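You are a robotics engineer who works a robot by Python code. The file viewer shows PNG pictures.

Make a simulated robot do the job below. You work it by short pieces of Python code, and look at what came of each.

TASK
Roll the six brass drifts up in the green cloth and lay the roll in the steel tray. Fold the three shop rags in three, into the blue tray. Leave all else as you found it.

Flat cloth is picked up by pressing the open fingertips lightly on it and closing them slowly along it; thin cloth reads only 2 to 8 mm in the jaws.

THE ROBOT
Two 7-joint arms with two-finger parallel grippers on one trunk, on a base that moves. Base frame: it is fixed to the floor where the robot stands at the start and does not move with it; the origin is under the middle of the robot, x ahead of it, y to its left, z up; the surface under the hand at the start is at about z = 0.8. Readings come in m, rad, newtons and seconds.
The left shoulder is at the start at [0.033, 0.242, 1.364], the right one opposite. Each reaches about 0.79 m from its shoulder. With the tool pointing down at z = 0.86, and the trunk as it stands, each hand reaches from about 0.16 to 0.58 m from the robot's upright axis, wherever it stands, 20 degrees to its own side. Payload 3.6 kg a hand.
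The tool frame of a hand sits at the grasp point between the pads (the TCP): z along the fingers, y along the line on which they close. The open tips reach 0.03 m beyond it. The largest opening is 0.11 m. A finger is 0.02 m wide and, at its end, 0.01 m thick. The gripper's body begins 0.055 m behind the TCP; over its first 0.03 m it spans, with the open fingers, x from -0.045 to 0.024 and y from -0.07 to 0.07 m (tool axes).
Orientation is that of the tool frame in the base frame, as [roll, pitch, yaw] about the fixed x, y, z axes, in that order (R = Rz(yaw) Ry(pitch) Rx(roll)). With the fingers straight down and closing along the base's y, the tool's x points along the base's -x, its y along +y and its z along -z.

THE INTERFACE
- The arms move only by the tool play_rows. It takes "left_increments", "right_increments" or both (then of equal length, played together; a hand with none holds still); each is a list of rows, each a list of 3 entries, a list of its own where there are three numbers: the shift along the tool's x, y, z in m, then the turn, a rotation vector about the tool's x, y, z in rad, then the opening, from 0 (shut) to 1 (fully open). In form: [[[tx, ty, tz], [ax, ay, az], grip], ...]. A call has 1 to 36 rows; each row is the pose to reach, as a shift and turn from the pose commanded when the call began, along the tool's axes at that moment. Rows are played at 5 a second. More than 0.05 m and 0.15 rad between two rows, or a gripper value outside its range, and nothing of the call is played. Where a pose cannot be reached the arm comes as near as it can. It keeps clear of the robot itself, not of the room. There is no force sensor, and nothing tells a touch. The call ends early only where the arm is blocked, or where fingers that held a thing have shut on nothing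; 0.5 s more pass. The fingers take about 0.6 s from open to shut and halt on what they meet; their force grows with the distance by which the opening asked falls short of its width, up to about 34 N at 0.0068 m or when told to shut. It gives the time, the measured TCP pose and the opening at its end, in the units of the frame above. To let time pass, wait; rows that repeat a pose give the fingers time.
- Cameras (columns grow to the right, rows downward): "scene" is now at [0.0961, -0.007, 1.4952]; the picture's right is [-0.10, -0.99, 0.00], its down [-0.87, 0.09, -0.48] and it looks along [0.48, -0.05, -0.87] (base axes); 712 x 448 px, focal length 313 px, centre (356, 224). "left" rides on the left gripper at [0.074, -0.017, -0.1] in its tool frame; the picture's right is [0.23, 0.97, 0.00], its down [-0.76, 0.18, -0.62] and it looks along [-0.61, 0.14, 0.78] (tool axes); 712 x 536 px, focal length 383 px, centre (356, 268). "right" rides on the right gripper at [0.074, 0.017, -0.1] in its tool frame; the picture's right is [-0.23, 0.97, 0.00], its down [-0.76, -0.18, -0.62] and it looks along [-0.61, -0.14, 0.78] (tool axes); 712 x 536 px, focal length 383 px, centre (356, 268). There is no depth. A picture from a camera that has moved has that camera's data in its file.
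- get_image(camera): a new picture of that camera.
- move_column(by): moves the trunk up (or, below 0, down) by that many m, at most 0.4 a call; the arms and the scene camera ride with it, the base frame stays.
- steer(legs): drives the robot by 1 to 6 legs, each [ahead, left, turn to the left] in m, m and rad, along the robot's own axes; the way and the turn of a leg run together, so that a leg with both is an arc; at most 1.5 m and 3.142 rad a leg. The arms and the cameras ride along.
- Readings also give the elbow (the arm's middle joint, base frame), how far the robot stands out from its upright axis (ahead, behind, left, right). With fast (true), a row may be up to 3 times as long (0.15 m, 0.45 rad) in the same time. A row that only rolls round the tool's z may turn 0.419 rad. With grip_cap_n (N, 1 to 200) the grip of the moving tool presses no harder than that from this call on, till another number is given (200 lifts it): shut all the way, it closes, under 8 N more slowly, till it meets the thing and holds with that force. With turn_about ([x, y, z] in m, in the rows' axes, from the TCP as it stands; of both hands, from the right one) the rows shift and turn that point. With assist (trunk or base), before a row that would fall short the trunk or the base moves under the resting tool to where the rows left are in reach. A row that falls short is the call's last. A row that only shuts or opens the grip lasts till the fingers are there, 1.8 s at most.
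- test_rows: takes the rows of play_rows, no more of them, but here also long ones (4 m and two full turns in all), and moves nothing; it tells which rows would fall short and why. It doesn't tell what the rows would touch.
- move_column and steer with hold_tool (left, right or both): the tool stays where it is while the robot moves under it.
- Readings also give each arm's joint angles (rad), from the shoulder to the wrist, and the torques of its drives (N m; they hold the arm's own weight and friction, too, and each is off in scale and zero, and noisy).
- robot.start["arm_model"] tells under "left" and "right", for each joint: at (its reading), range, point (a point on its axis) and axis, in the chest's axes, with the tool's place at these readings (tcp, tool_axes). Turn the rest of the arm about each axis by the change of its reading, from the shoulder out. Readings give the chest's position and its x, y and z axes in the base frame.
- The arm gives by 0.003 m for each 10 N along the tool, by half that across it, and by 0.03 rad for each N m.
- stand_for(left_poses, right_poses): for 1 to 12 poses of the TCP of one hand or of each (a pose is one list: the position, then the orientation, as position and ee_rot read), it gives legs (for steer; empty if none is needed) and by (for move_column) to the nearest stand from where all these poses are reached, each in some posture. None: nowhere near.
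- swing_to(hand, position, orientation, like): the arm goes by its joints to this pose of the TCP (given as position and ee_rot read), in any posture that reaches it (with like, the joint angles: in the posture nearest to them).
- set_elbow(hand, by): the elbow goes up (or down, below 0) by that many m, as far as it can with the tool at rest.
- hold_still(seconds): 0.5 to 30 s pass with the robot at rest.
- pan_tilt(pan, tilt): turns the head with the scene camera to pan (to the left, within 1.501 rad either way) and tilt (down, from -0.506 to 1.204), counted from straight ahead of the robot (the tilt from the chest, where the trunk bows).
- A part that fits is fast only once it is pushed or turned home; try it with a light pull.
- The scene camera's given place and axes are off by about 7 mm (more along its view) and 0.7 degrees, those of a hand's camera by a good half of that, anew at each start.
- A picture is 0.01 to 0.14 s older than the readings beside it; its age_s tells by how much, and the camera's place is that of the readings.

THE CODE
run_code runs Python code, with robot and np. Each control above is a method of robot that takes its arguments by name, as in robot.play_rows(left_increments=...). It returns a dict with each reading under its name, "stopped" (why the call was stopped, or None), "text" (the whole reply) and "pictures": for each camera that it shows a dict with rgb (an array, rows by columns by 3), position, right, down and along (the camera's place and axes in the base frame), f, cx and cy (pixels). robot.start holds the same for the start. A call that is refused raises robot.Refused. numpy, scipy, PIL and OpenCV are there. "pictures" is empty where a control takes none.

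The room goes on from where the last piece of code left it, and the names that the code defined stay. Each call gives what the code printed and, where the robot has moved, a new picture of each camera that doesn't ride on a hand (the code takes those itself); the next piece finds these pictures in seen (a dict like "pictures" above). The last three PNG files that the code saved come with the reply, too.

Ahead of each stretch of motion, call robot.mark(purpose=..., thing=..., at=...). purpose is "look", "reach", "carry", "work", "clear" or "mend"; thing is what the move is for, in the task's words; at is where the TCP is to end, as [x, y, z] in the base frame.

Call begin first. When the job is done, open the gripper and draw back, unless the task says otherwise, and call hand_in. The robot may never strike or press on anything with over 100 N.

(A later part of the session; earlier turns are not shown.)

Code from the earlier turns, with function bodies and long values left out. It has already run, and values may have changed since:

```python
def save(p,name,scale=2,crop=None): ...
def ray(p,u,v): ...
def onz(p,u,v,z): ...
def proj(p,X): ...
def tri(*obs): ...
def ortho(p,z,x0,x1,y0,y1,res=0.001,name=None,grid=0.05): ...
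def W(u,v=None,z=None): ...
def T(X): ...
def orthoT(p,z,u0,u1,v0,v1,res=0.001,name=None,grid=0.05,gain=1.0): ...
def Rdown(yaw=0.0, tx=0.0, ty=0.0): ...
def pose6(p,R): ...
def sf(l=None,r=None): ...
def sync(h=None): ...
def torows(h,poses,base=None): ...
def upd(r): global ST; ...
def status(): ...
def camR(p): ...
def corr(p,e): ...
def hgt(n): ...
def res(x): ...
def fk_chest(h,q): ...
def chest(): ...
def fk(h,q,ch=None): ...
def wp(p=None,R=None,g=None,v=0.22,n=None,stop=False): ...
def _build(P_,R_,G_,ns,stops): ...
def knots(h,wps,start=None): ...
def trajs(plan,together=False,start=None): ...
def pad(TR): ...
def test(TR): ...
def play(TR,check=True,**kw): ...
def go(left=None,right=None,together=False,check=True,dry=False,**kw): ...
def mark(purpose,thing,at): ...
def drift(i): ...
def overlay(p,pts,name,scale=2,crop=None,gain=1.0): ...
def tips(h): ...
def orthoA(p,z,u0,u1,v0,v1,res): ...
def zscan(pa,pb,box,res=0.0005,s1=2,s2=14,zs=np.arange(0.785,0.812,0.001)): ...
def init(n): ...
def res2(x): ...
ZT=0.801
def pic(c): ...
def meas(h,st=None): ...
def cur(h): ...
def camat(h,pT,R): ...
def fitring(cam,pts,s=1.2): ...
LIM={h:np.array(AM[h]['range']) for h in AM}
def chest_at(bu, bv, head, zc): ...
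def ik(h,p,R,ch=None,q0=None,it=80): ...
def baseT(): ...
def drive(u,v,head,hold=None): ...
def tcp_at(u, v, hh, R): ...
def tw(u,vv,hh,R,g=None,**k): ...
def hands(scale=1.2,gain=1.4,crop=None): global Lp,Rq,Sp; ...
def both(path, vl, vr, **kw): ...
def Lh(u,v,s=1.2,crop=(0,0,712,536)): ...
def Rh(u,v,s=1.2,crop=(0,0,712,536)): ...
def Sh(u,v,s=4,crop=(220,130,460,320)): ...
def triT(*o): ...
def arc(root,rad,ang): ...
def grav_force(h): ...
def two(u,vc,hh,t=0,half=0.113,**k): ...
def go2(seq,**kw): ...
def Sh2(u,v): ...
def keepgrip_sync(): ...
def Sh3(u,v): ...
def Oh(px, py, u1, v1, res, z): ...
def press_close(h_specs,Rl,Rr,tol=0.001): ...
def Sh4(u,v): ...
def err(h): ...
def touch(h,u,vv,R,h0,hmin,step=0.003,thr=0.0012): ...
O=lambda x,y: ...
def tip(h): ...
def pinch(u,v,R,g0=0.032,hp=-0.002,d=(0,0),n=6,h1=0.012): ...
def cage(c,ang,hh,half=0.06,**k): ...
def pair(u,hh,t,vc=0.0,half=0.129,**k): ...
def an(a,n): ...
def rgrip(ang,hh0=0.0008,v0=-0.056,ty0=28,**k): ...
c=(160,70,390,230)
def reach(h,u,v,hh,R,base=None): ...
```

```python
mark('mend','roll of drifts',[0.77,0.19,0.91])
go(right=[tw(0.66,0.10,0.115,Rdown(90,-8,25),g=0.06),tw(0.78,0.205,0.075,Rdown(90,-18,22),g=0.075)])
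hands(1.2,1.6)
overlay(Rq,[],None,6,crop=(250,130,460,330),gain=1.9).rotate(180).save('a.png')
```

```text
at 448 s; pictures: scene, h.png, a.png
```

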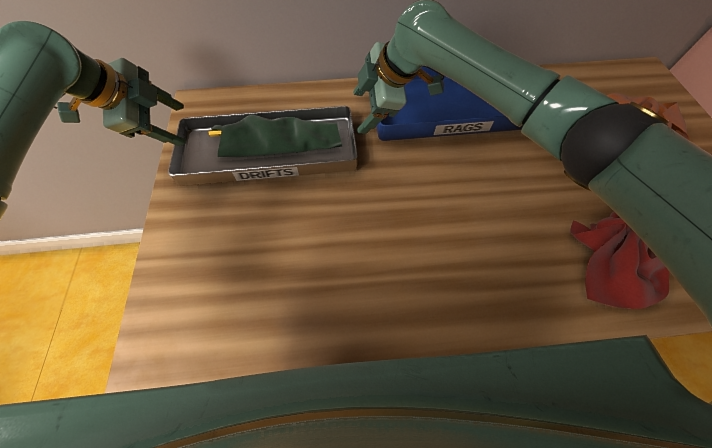

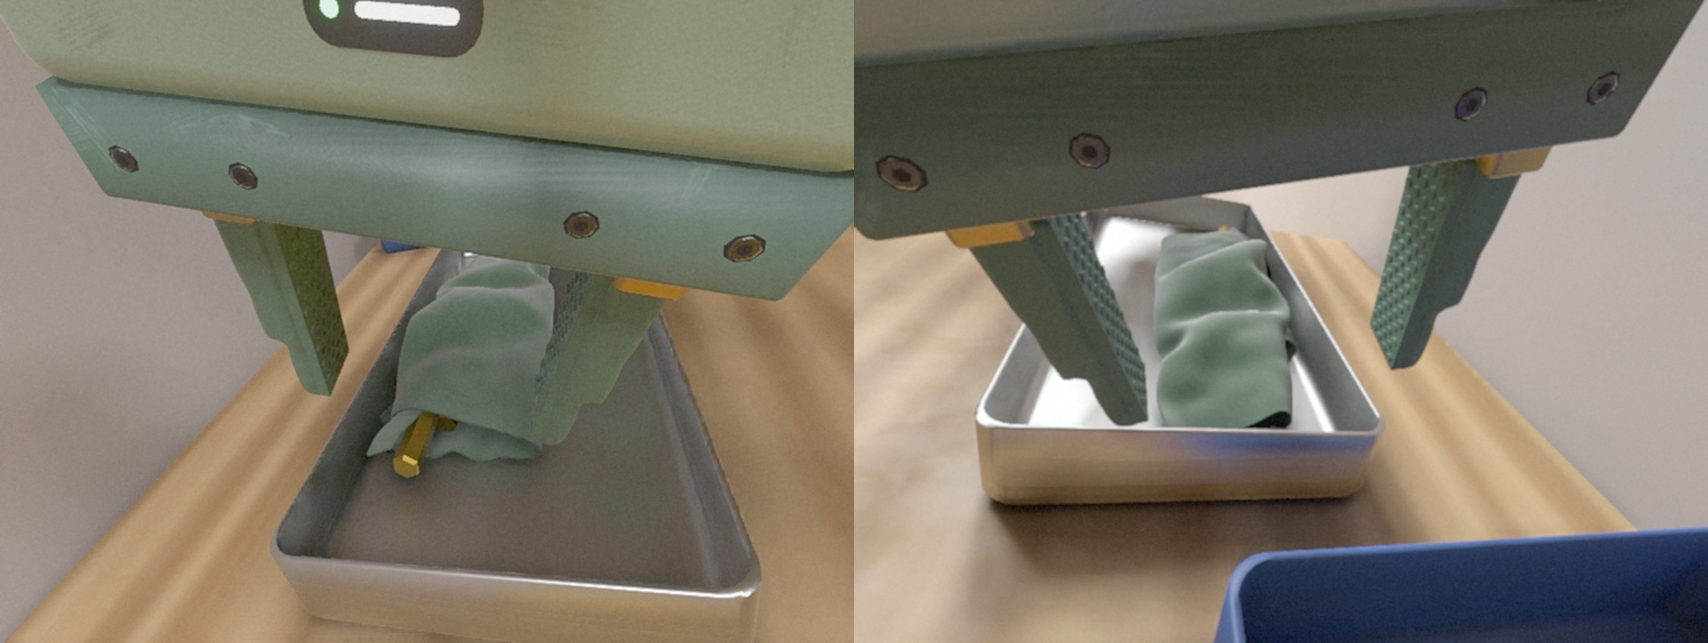

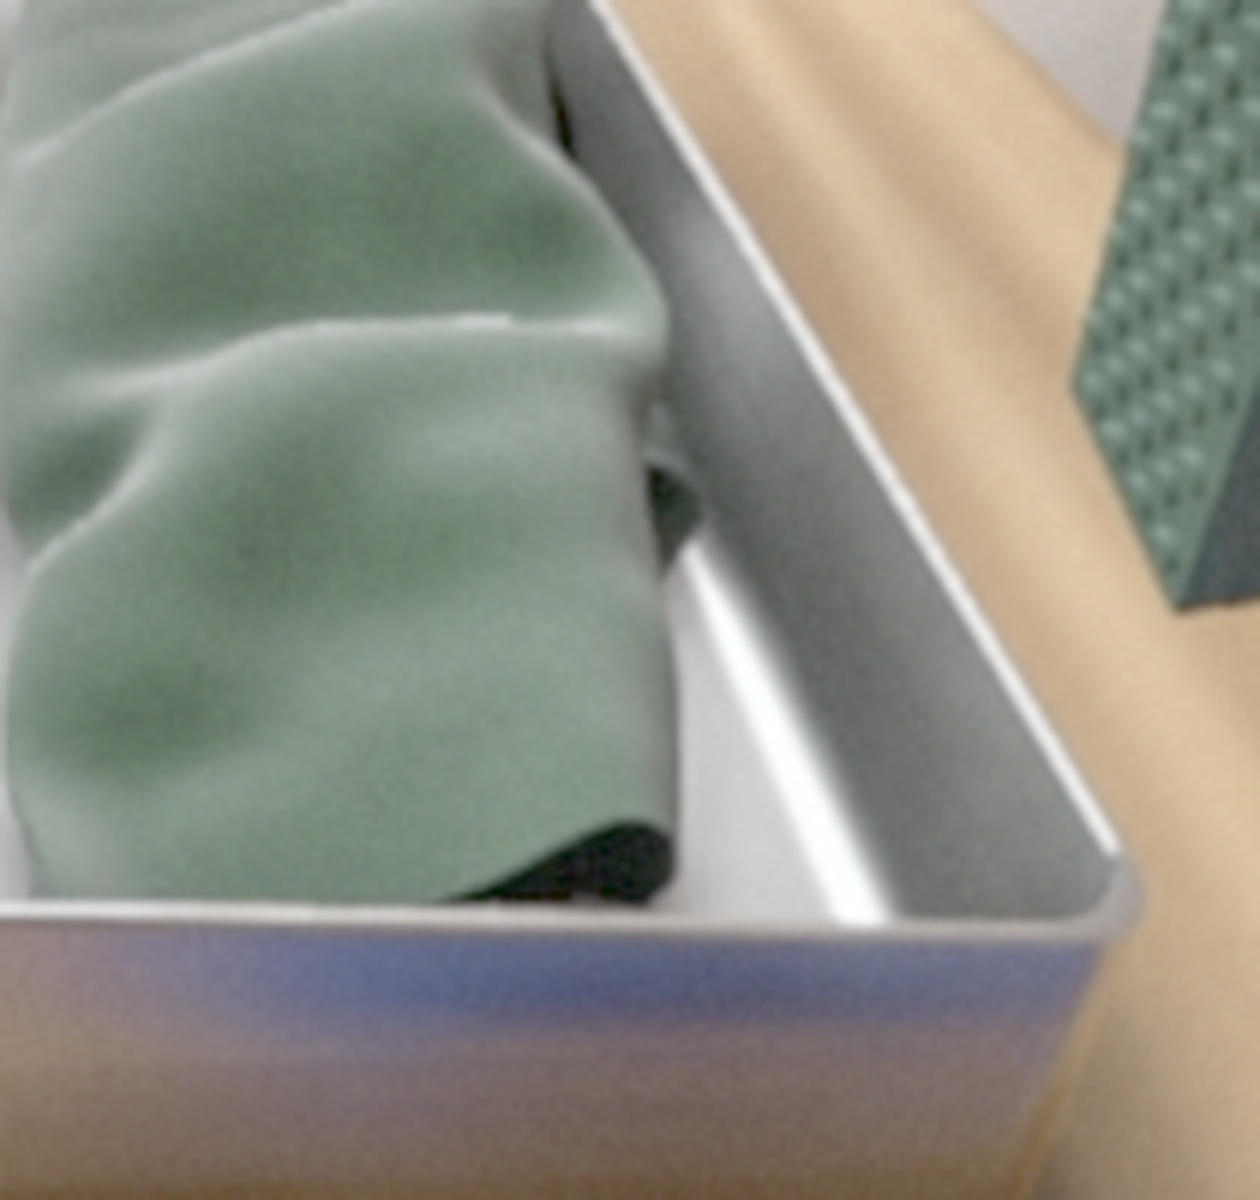

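```python
c=(160,70,390,230)
print(triT(Rh(1262,243),Sh(550,272,6,c),Lh(432,298)))
print(triT(Rh(1275,311),Sh(800,285,6,c)))
print(triT(Rh(1205,312),Sh(820,385,6,c)))
print(triT(Rh(1283,413),Sh(1060,325,6,c)))
overlay(Rq,[],None,9,crop=(330,220,480,360),gain=1.7).rotate(180).save('a.png')
```

```text
(array([0.8216, 0.432 , 0.0535]), [4.3, 2.1, 4.3])
(array([0.825 , 0.3492, 0.0333]), [2.3, 1.1])
(array([0.7784, 0.3433, 0.0298]), [1.5, 0.7])
(array([0.8091, 0.2543, 0.0231]), [0.8, 0.3])
at 448 s; pictures: a.png
```

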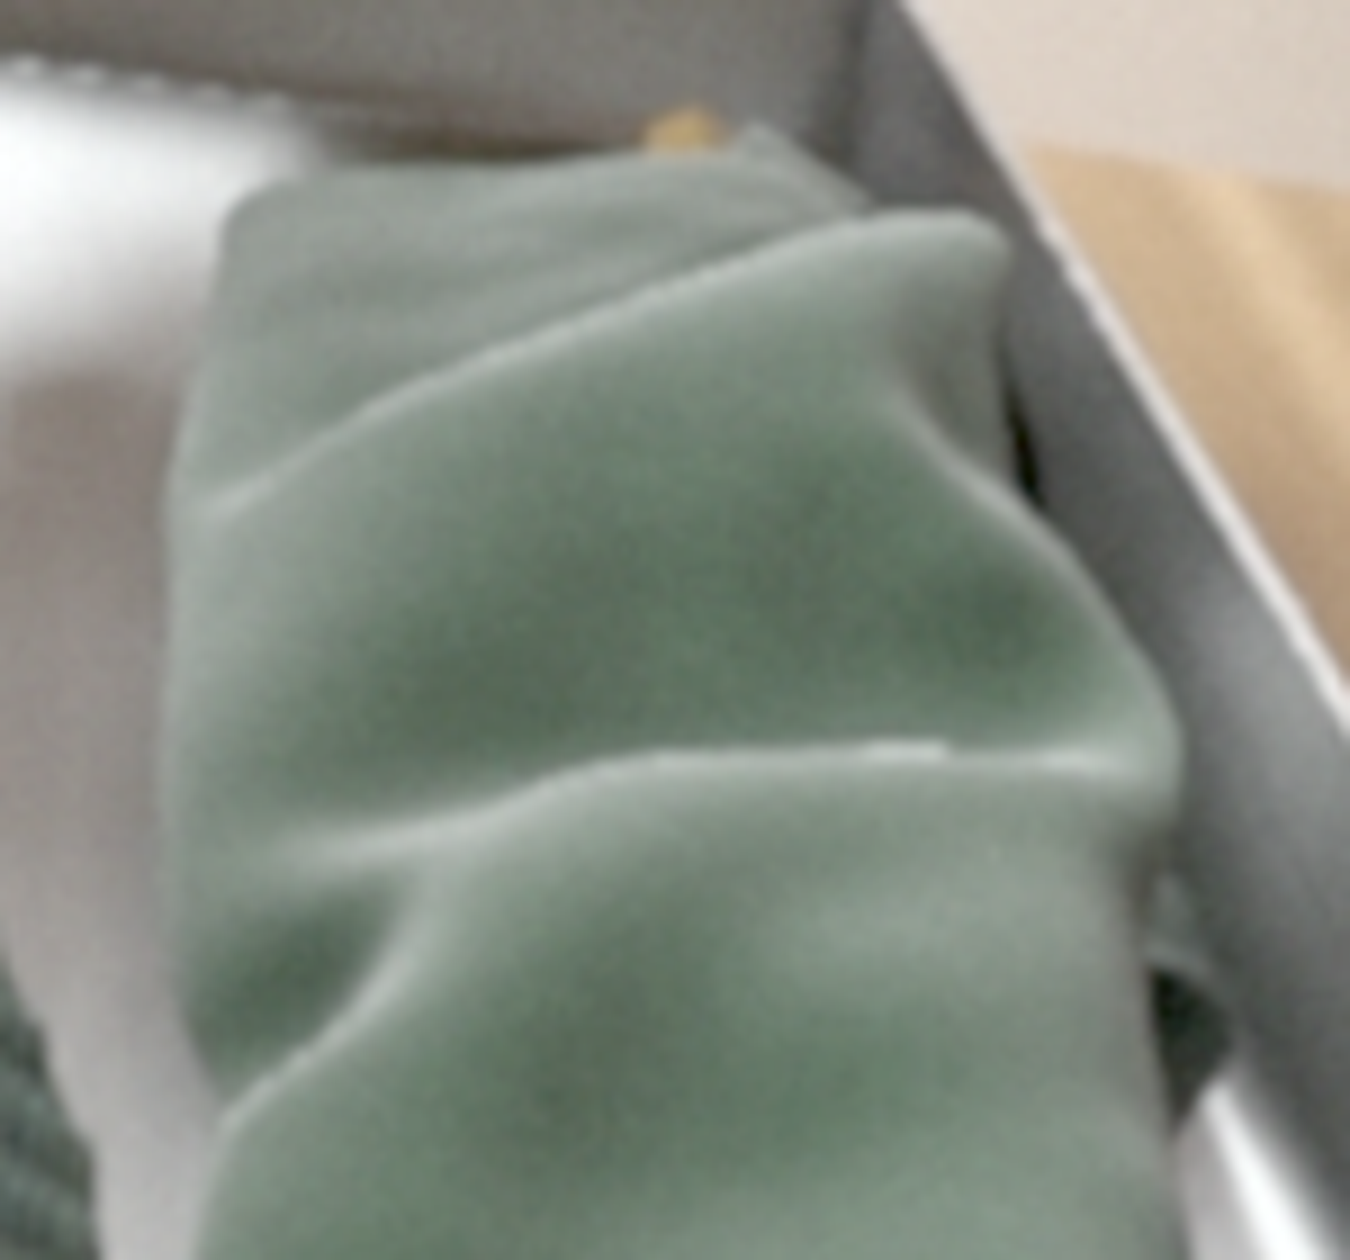

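```python
R0=Rdown(-15,-18,0)
mark('mend','green cloth',[0.81,0.438,0.865])
go(left=[tw(0.80,0.46,0.085,Rdown(-25,-18,-3),g=0.055),tw(0.815,0.438,0.06,R0,n=2),tw(0.817,0.438,0.0325,R0,n=3,stop=True),tw(0.817,0.438,0.0325,R0,g=0.004,n=6),tw(0.817,0.438,0.0325,R0,g=0,n=2,stop=True),
        tw(0.805,0.436,0.06,R0,n=3),tw(0.765,0.43,0.095,Rdown(-15,-14,0),n=4)])
status()
hands(1.2,1.6)
overlay(Sp,[],'b.png',6,crop=(160,70,390,230),gain=1.8)
overlay(Rq,[],None,6,crop=(270,150,500,400),gain=1.7).rotate(180).save('a.png')
```

```text
left T [0.7576 0.4301 0.9289] open 0.0023 err [-0.2  0.1  0.5] ang 0.002 q [1.112, 0.269, -0.806, 1.227, 1.337, -2.007, 1.014]
right T [0.771  0.1933 0.9073] open 0.0745 err [-0.5 -0.4  0.3] ang 0.006 q [1.211, 0.326, -1.114, 1.11, 1.539, -1.333, -0.618]
base T [0.133 0.281] head -0.1 chest [0.181 0.28  1.213] t 456.2
at 456 s; pictures: scene, h.png, b.png, a.png
```

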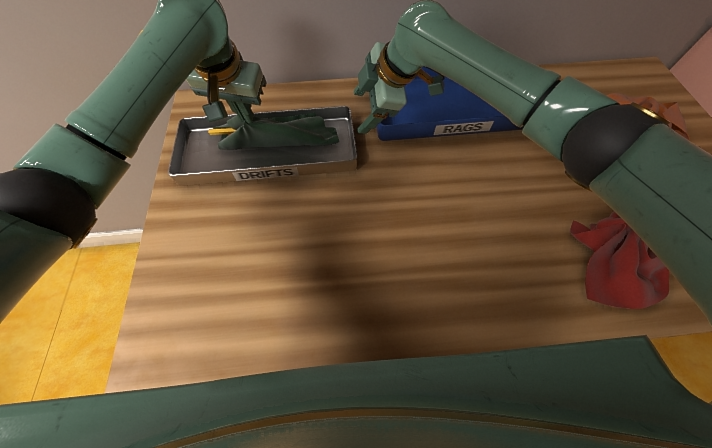

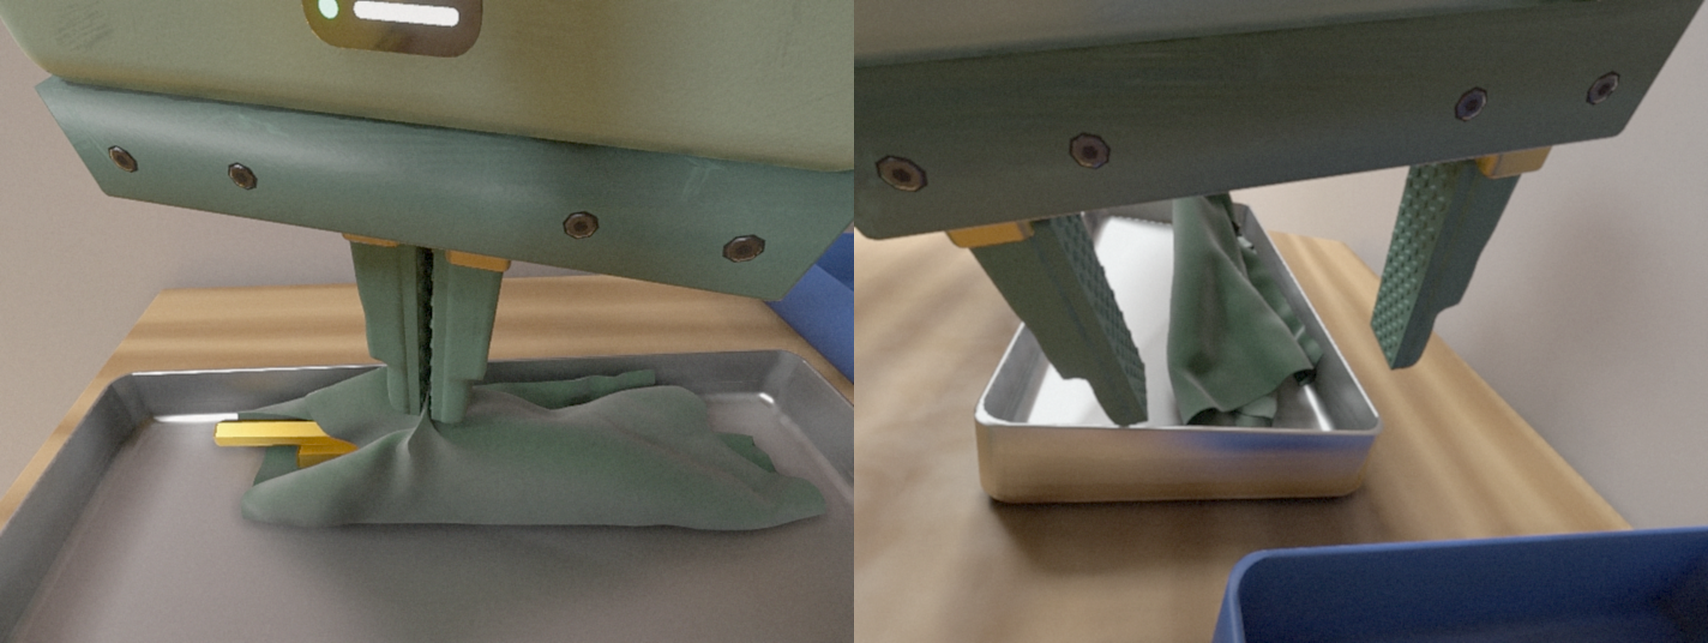

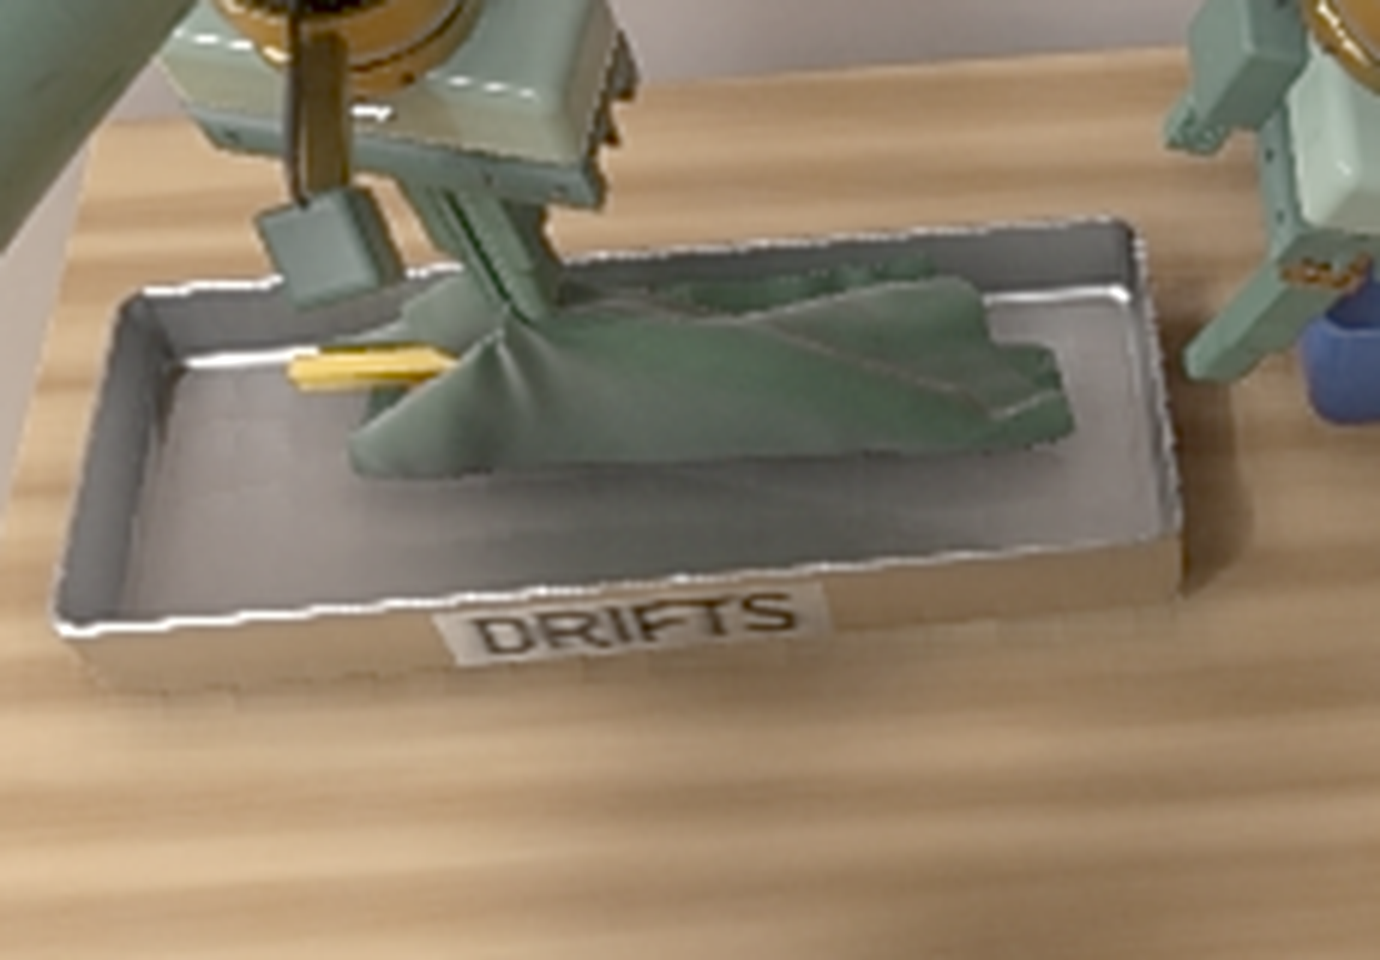

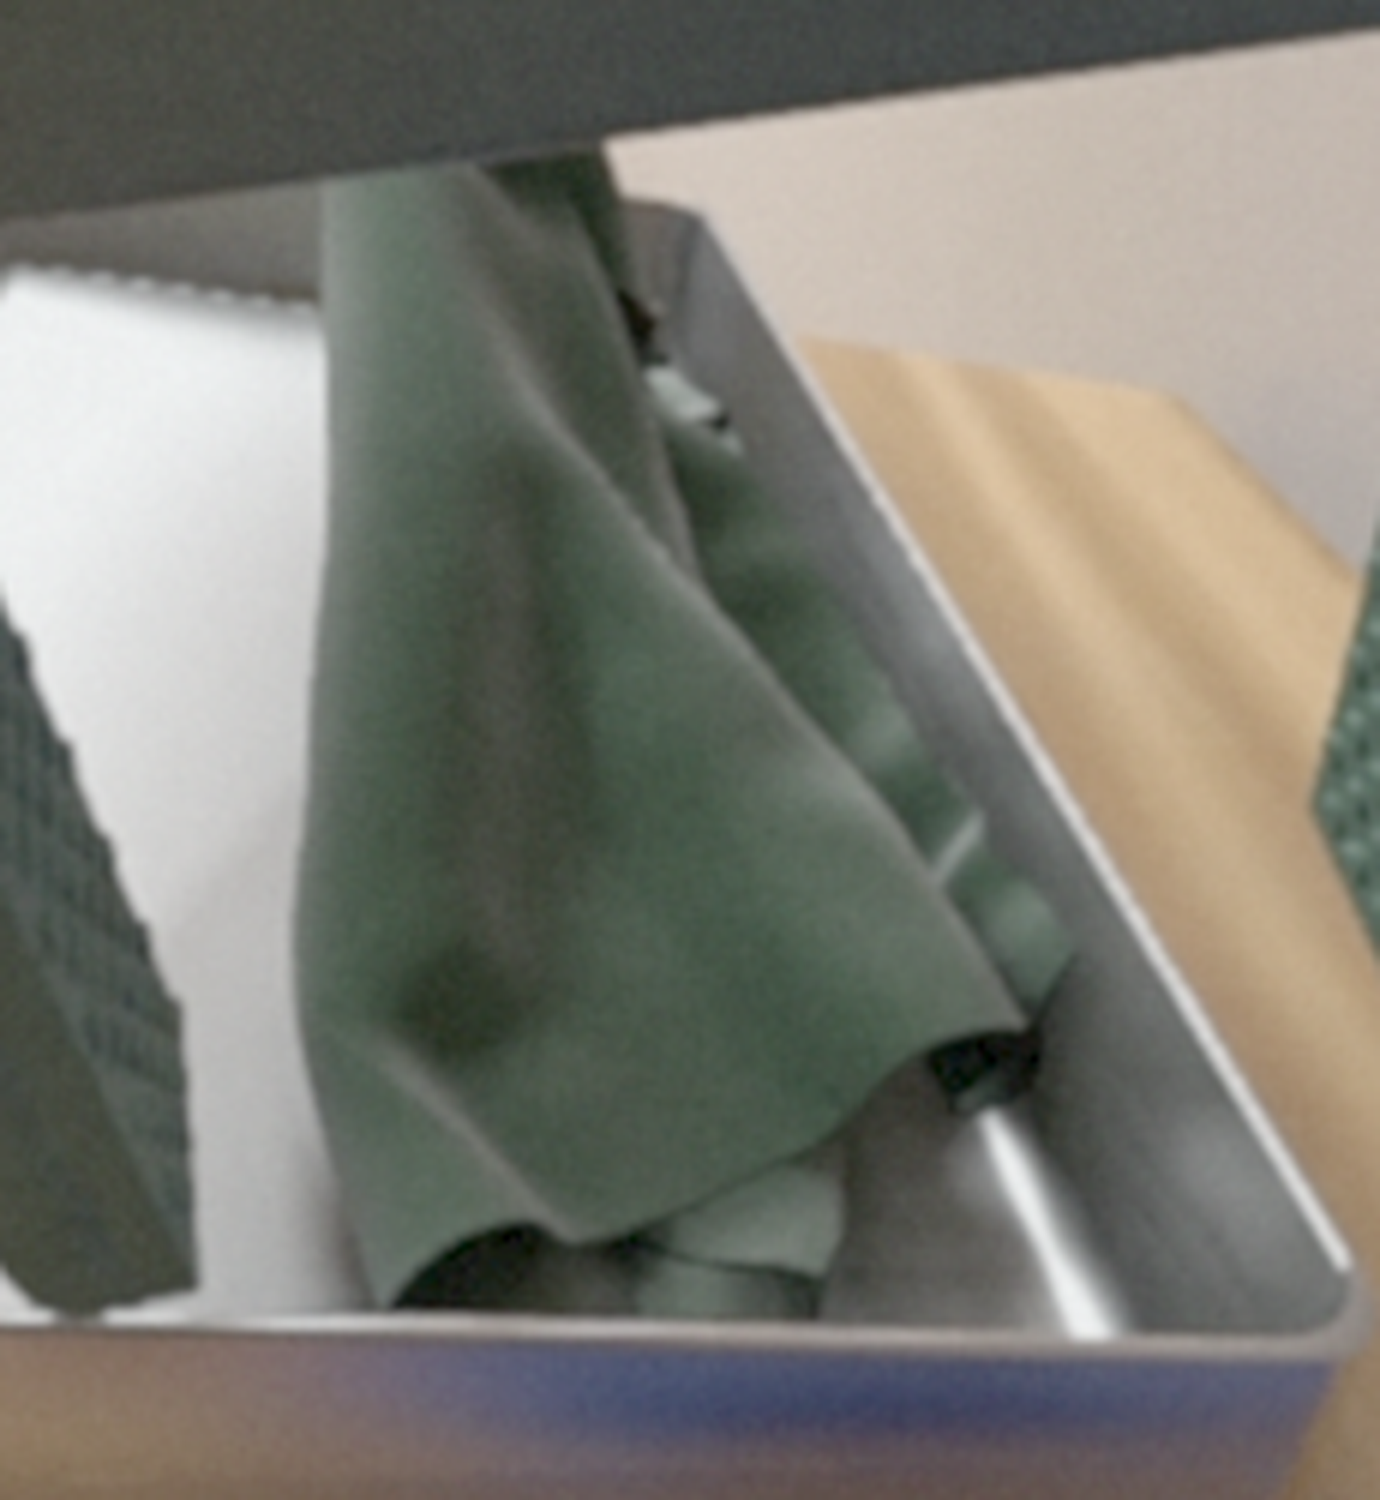

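```python
mark('mend','green cloth',[0.68,0.42,0.895])
go(left=[tw(0.725,0.422,0.088,Rdown(-10,-8,0),n=3),tw(0.682,0.415,0.06,Rdown(-5,0,0),n=4)])
status()
hands(1.2,1.6)
overlay(Sp,[],'b.png',6,crop=(160,70,390,230),gain=1.8)
overlay(Rq,[],None,5,crop=(270,150,600,400),gain=1.7).rotate(180).save('a.png')
```

```text
left T [0.6825 0.415  0.8925] open 0.0023 err [ 0.5 -0.   0.5] ang 0.003 q [1.025, 0.293, -0.85, 1.344, 1.639, -2.278, 1.461]
right T [0.771  0.1934 0.9073] open 0.0745 err [-0.4 -0.4  0.3] ang 0.006 q [1.211, 0.326, -1.114, 1.11, 1.539, -1.333, -0.618]
base T [0.133 0.281] head -0.1 chest [0.181 0.28  1.213] t 458.3
at 458 s; pictures: scene, h.png, b.png, a.png
```

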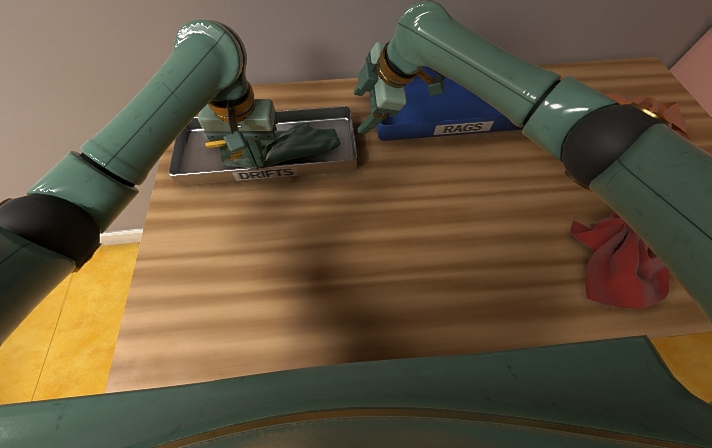

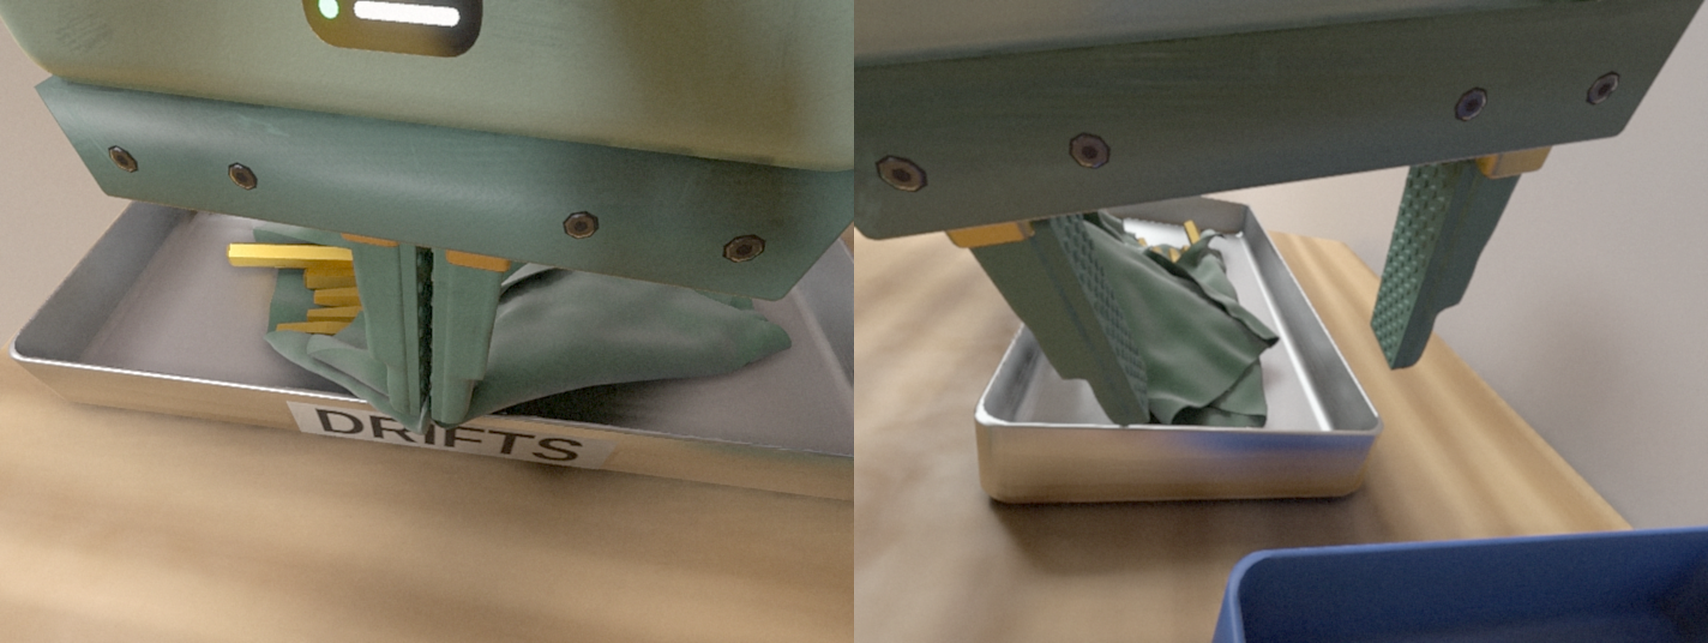

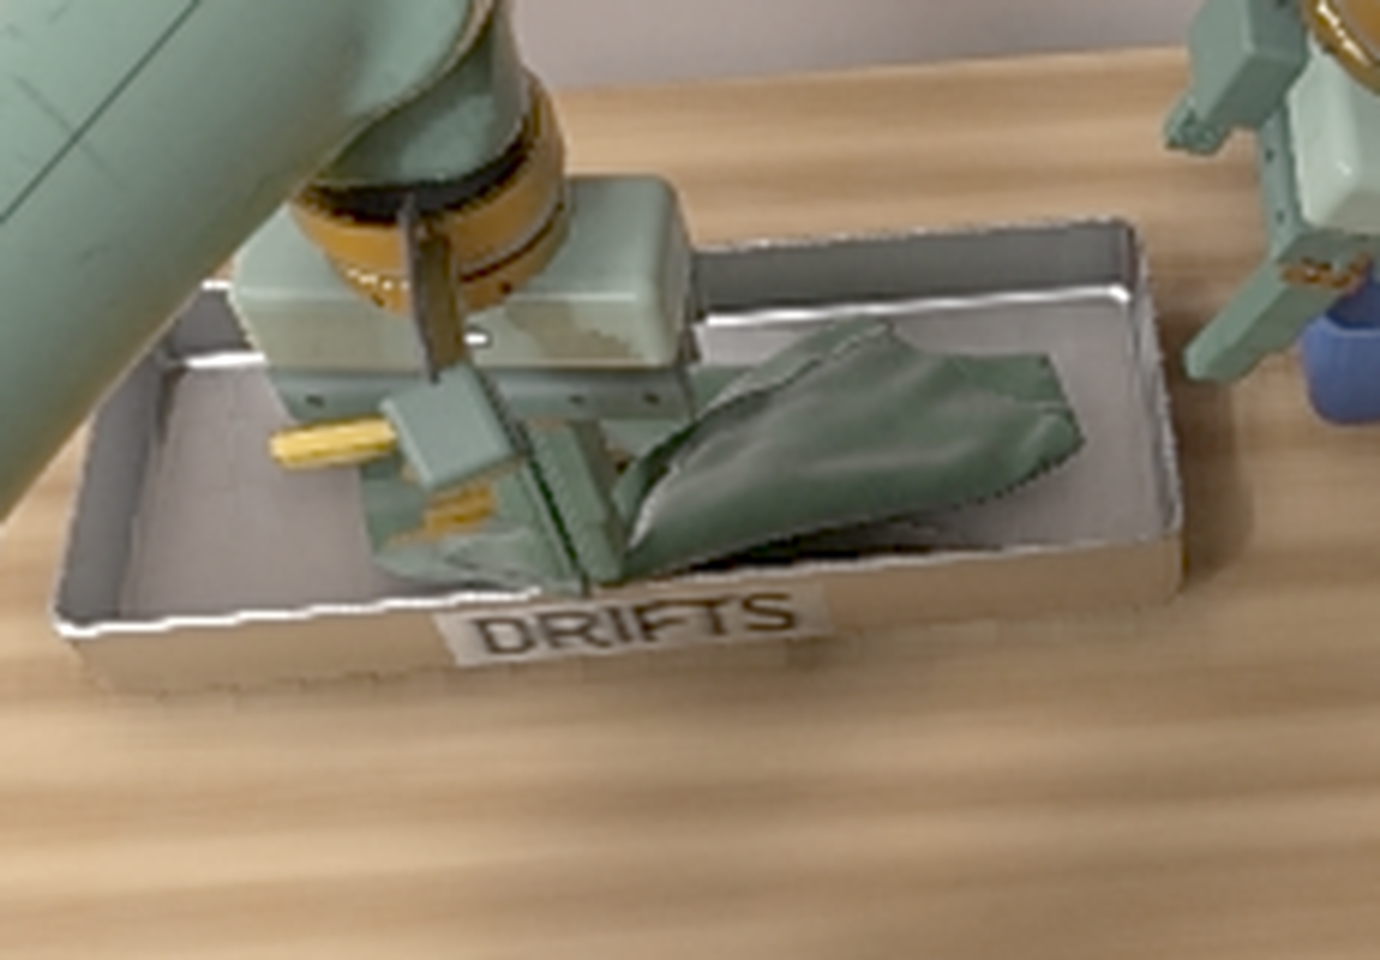

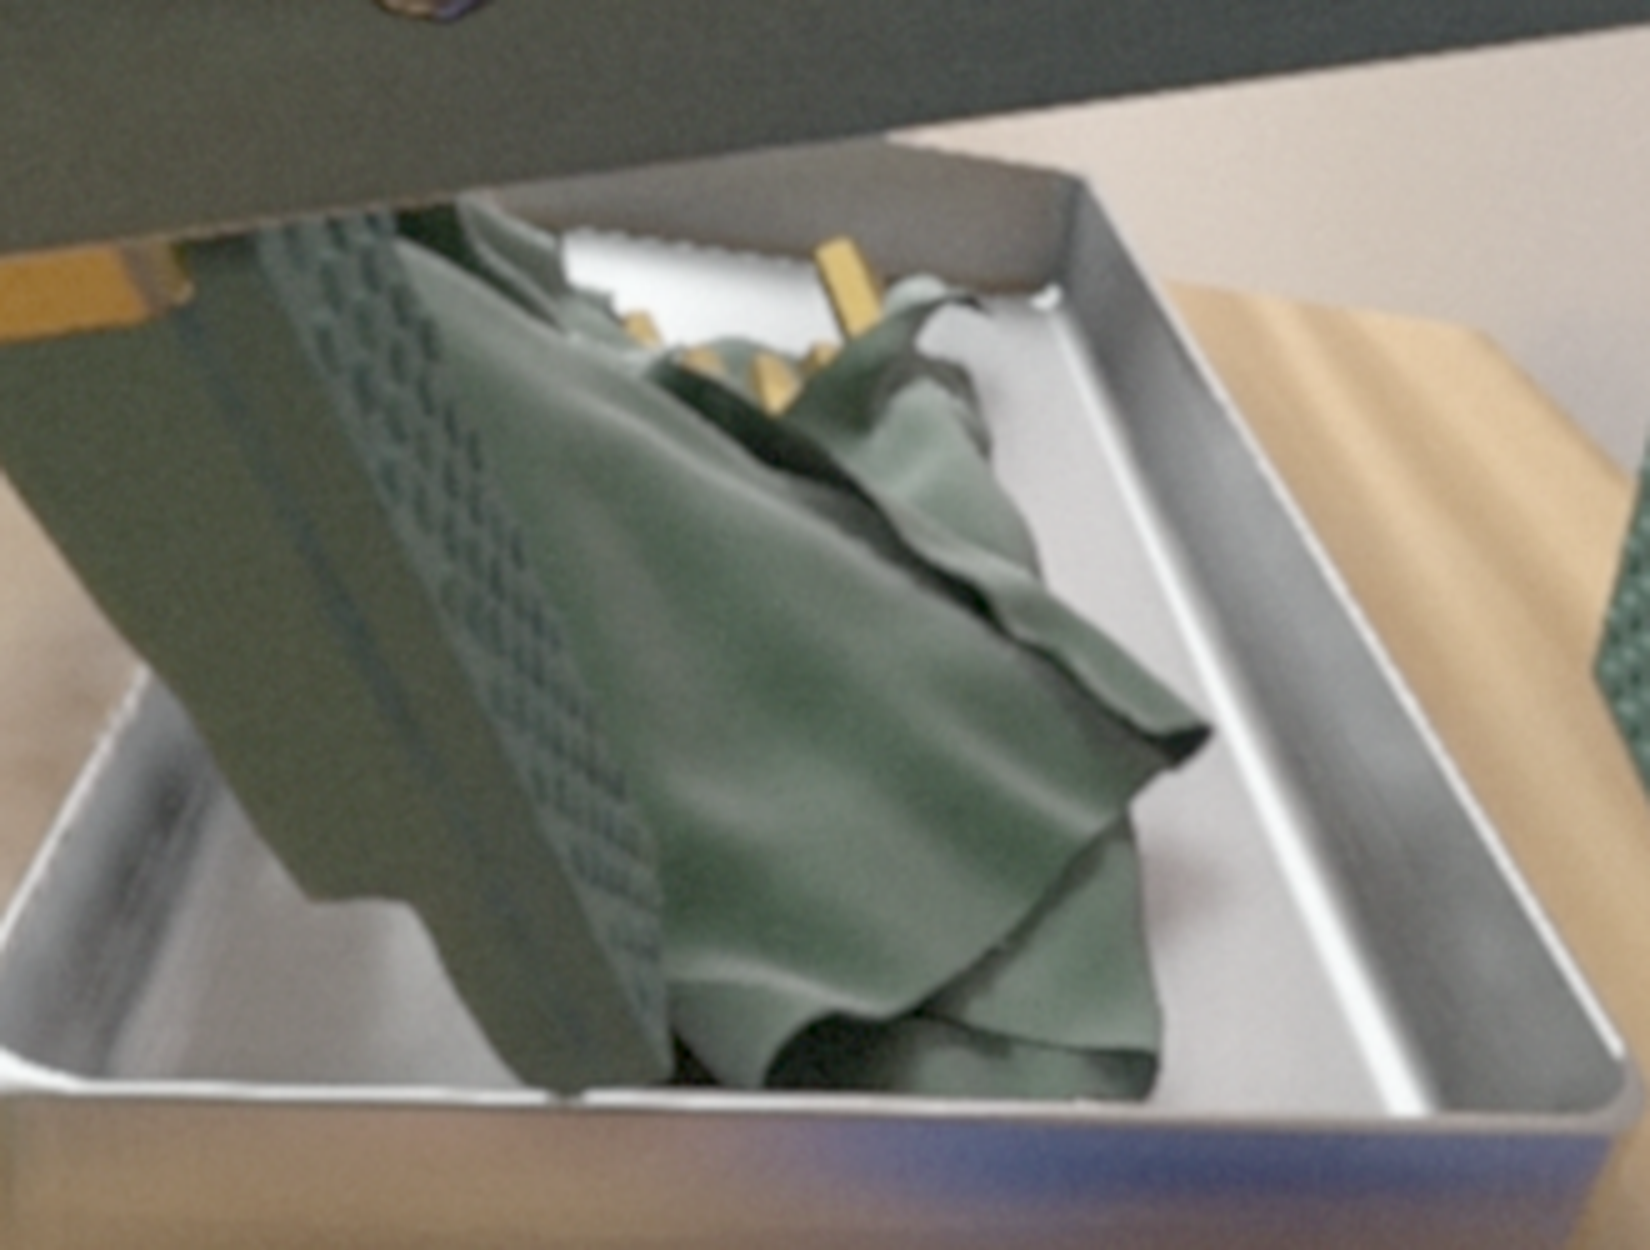

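```python
status()
hands(1.2,1.6,None) if False else None
import inspect
hands()
overlay(Sp,[],'b.png',6,crop=(160,70,390,230),gain=1.8)
```

```text
left T [0.6825 0.415  0.8925] open 0.0023 err [ 0.5 -0.   0.5] ang 0.003 q [1.025, 0.293, -0.85, 1.344, 1.639, -2.278, 1.461]
right T [0.771  0.1934 0.9073] open 0.0745 err [-0.4 -0.4  0.3] ang 0.006 q [1.211, 0.326, -1.114, 1.11, 1.539, -1.333, -0.618]
base T [0.133 0.281] head -0.1 chest [0.181 0.28  1.213] t 458.3
at 458 s; pictures: h.png, b.png
```

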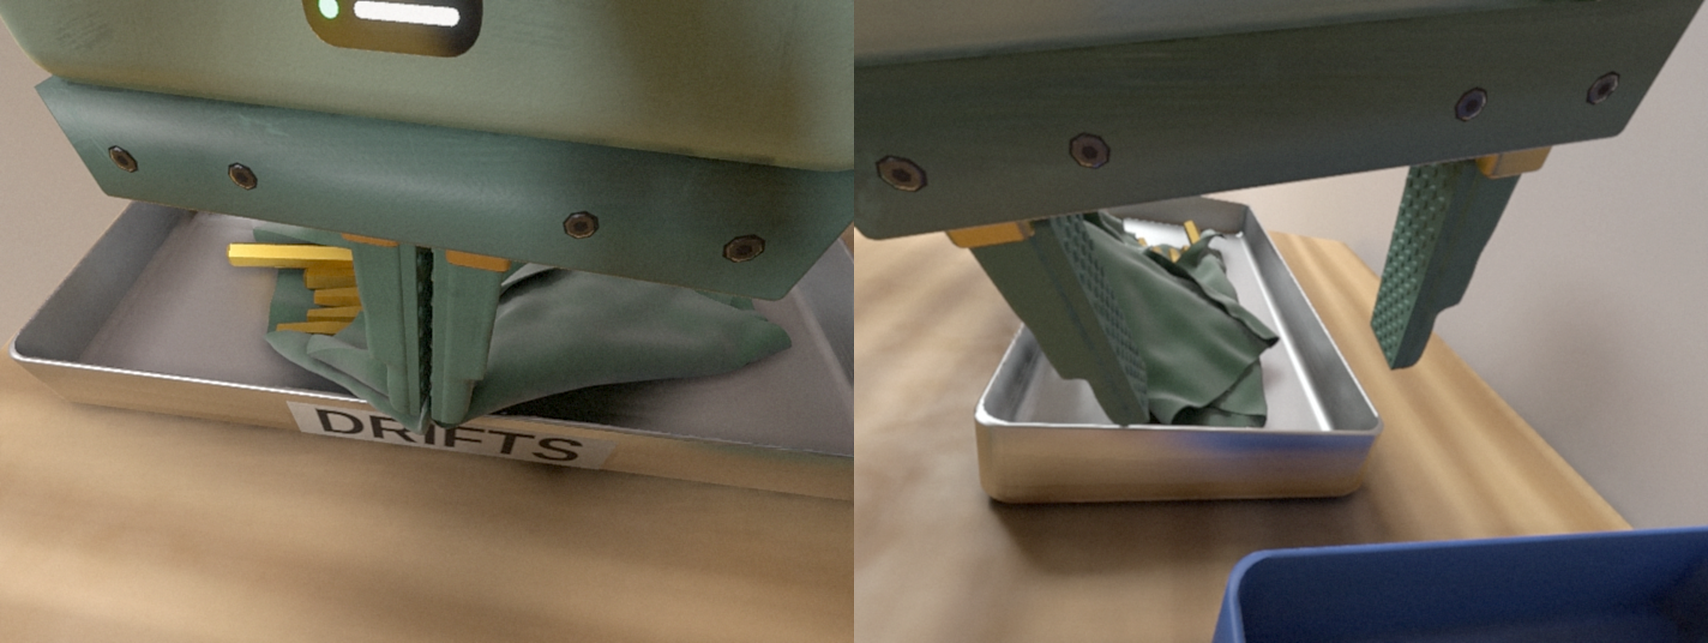

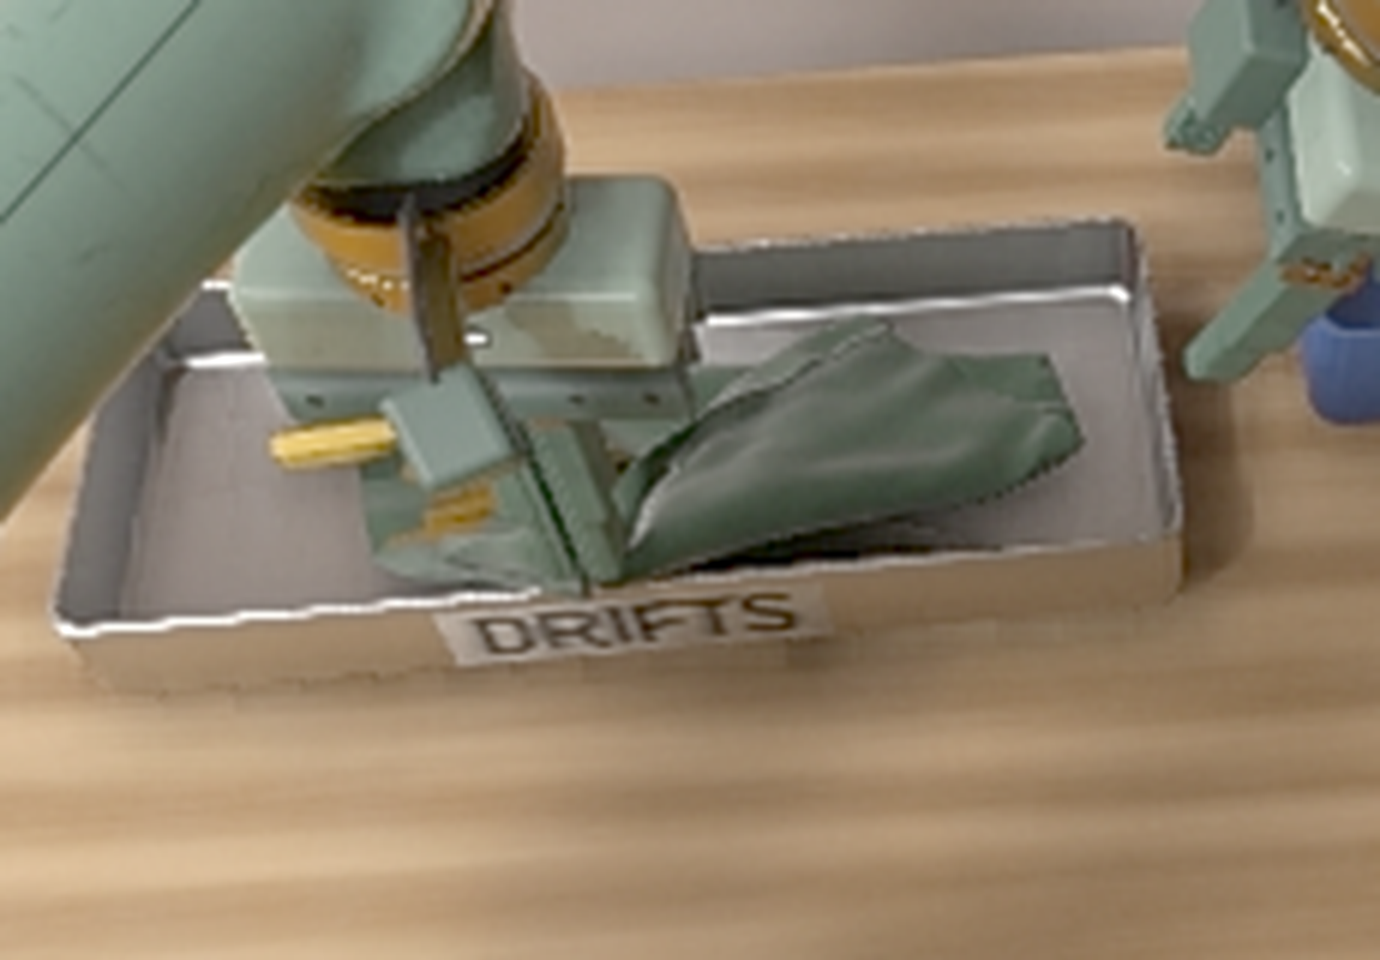

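```python
overlay(Rq,[],'a.png',4,crop=(110,150,450,380),gain=1.8)
overlay(Lp,[],'b.png',2.5,crop=(150,150,712,420),gain=1.8)
```

```text
at 458 s; pictures: a.png, b.png
```

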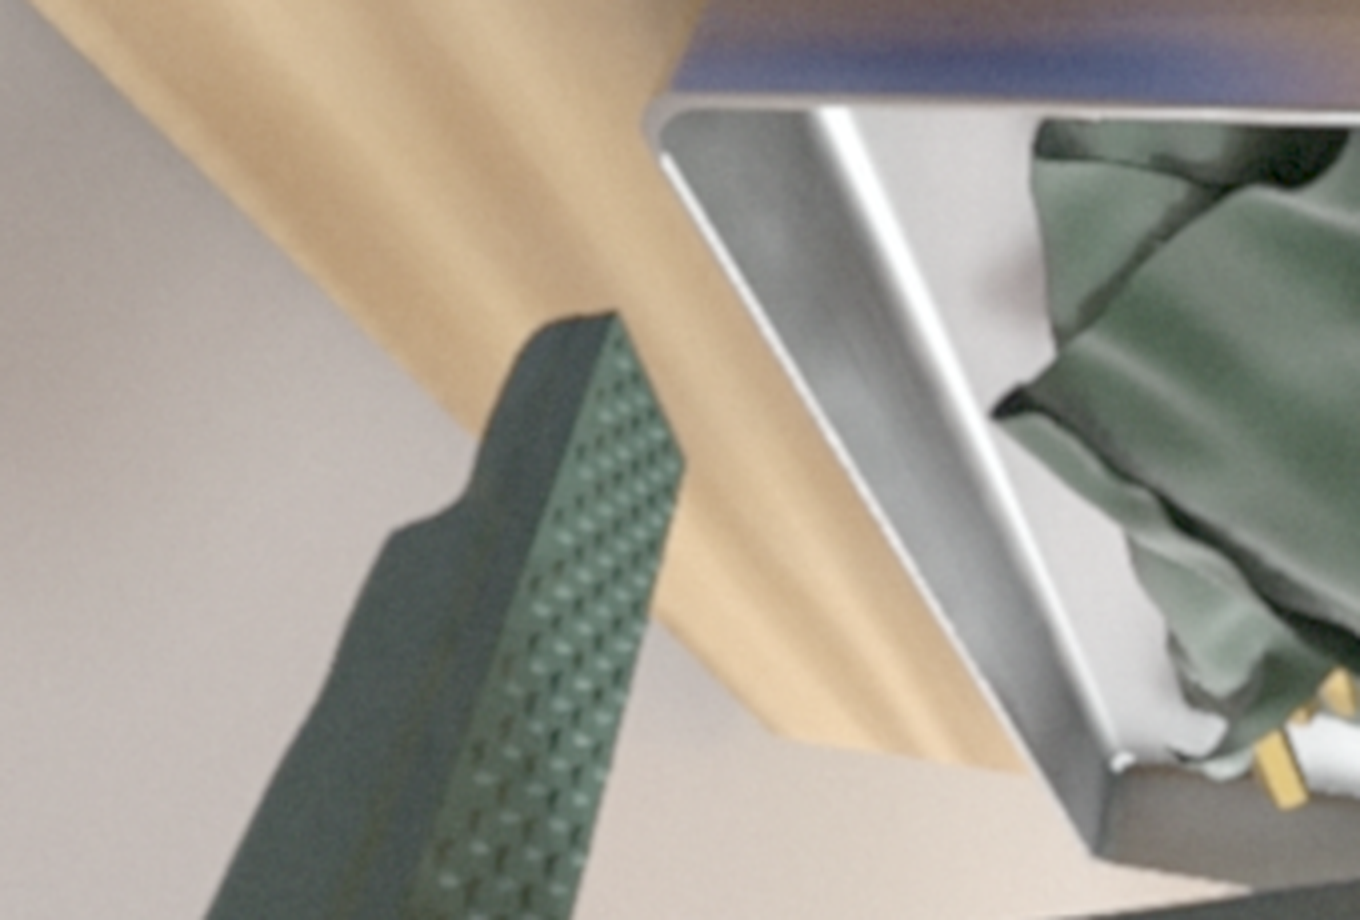

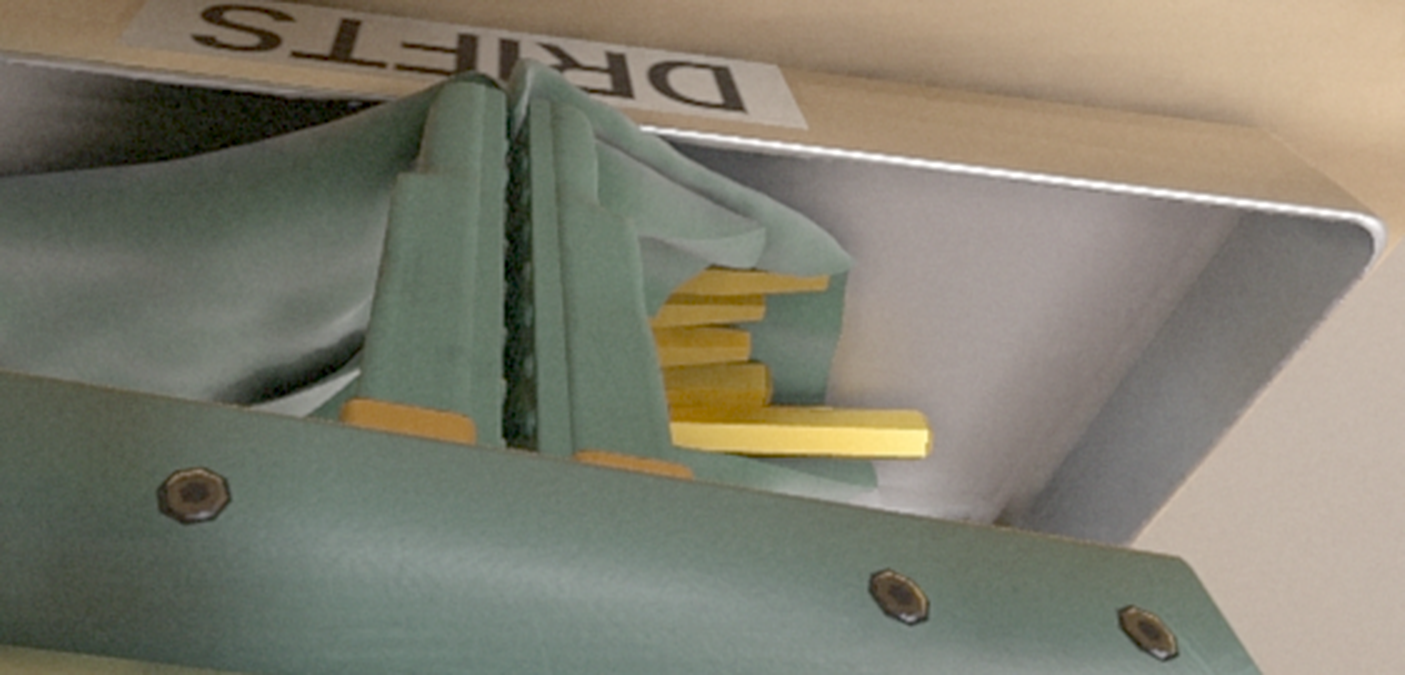

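```python
C6=dict(s=6,crop=(160,70,390,230))
print('corner',triT(Sh(880,323,**C6),Rh(1277,342)))
print('side mid',triT(Sh(1050,415,**C6),Rh(1180,405)))
print('flap end far',triT(Sh(1045,355,**C6),Rh(1265,415)))
print('prot drift',triT(Sh(272,450,**C6),Lh(230,255)), triT(Lh(230,255),Rh(1188,223)))
hands(2.4,1.8,(260,150,600,380)) if False else None
import PIL.Image as Im
def big(p,box,s,name,gain=1.7):
    a=p['rgb'][::-1,::-1].astype(float)/255
    a=(np.clip(a,0,1)**(1/gain)*255).astype(np.uint8)
    im=Im.fromarray(a).crop(box); im=im.resize((int(im.width*s),int(im.height*s)),Im.BICUBIC); im.save(name)
big(Rq,(170,150,420,380),5,'a.png')
```

```text
corner (array([0.8204, 0.3222, 0.0216]), [0.8, 1.8])
side mid (array([0.7626, 0.2606, 0.0219]), [0.7, 2.2])
flap end far (array([0.8031, 0.261 , 0.015 ]), [0.4, 1.2])
prot drift (array([0.7856, 0.5478, 0.0114]), [0.7, 2.2]) (array([0.7745, 0.5392, 0.0233]), [2.9, 1.2])
at 458 s; pictures: a.png
```

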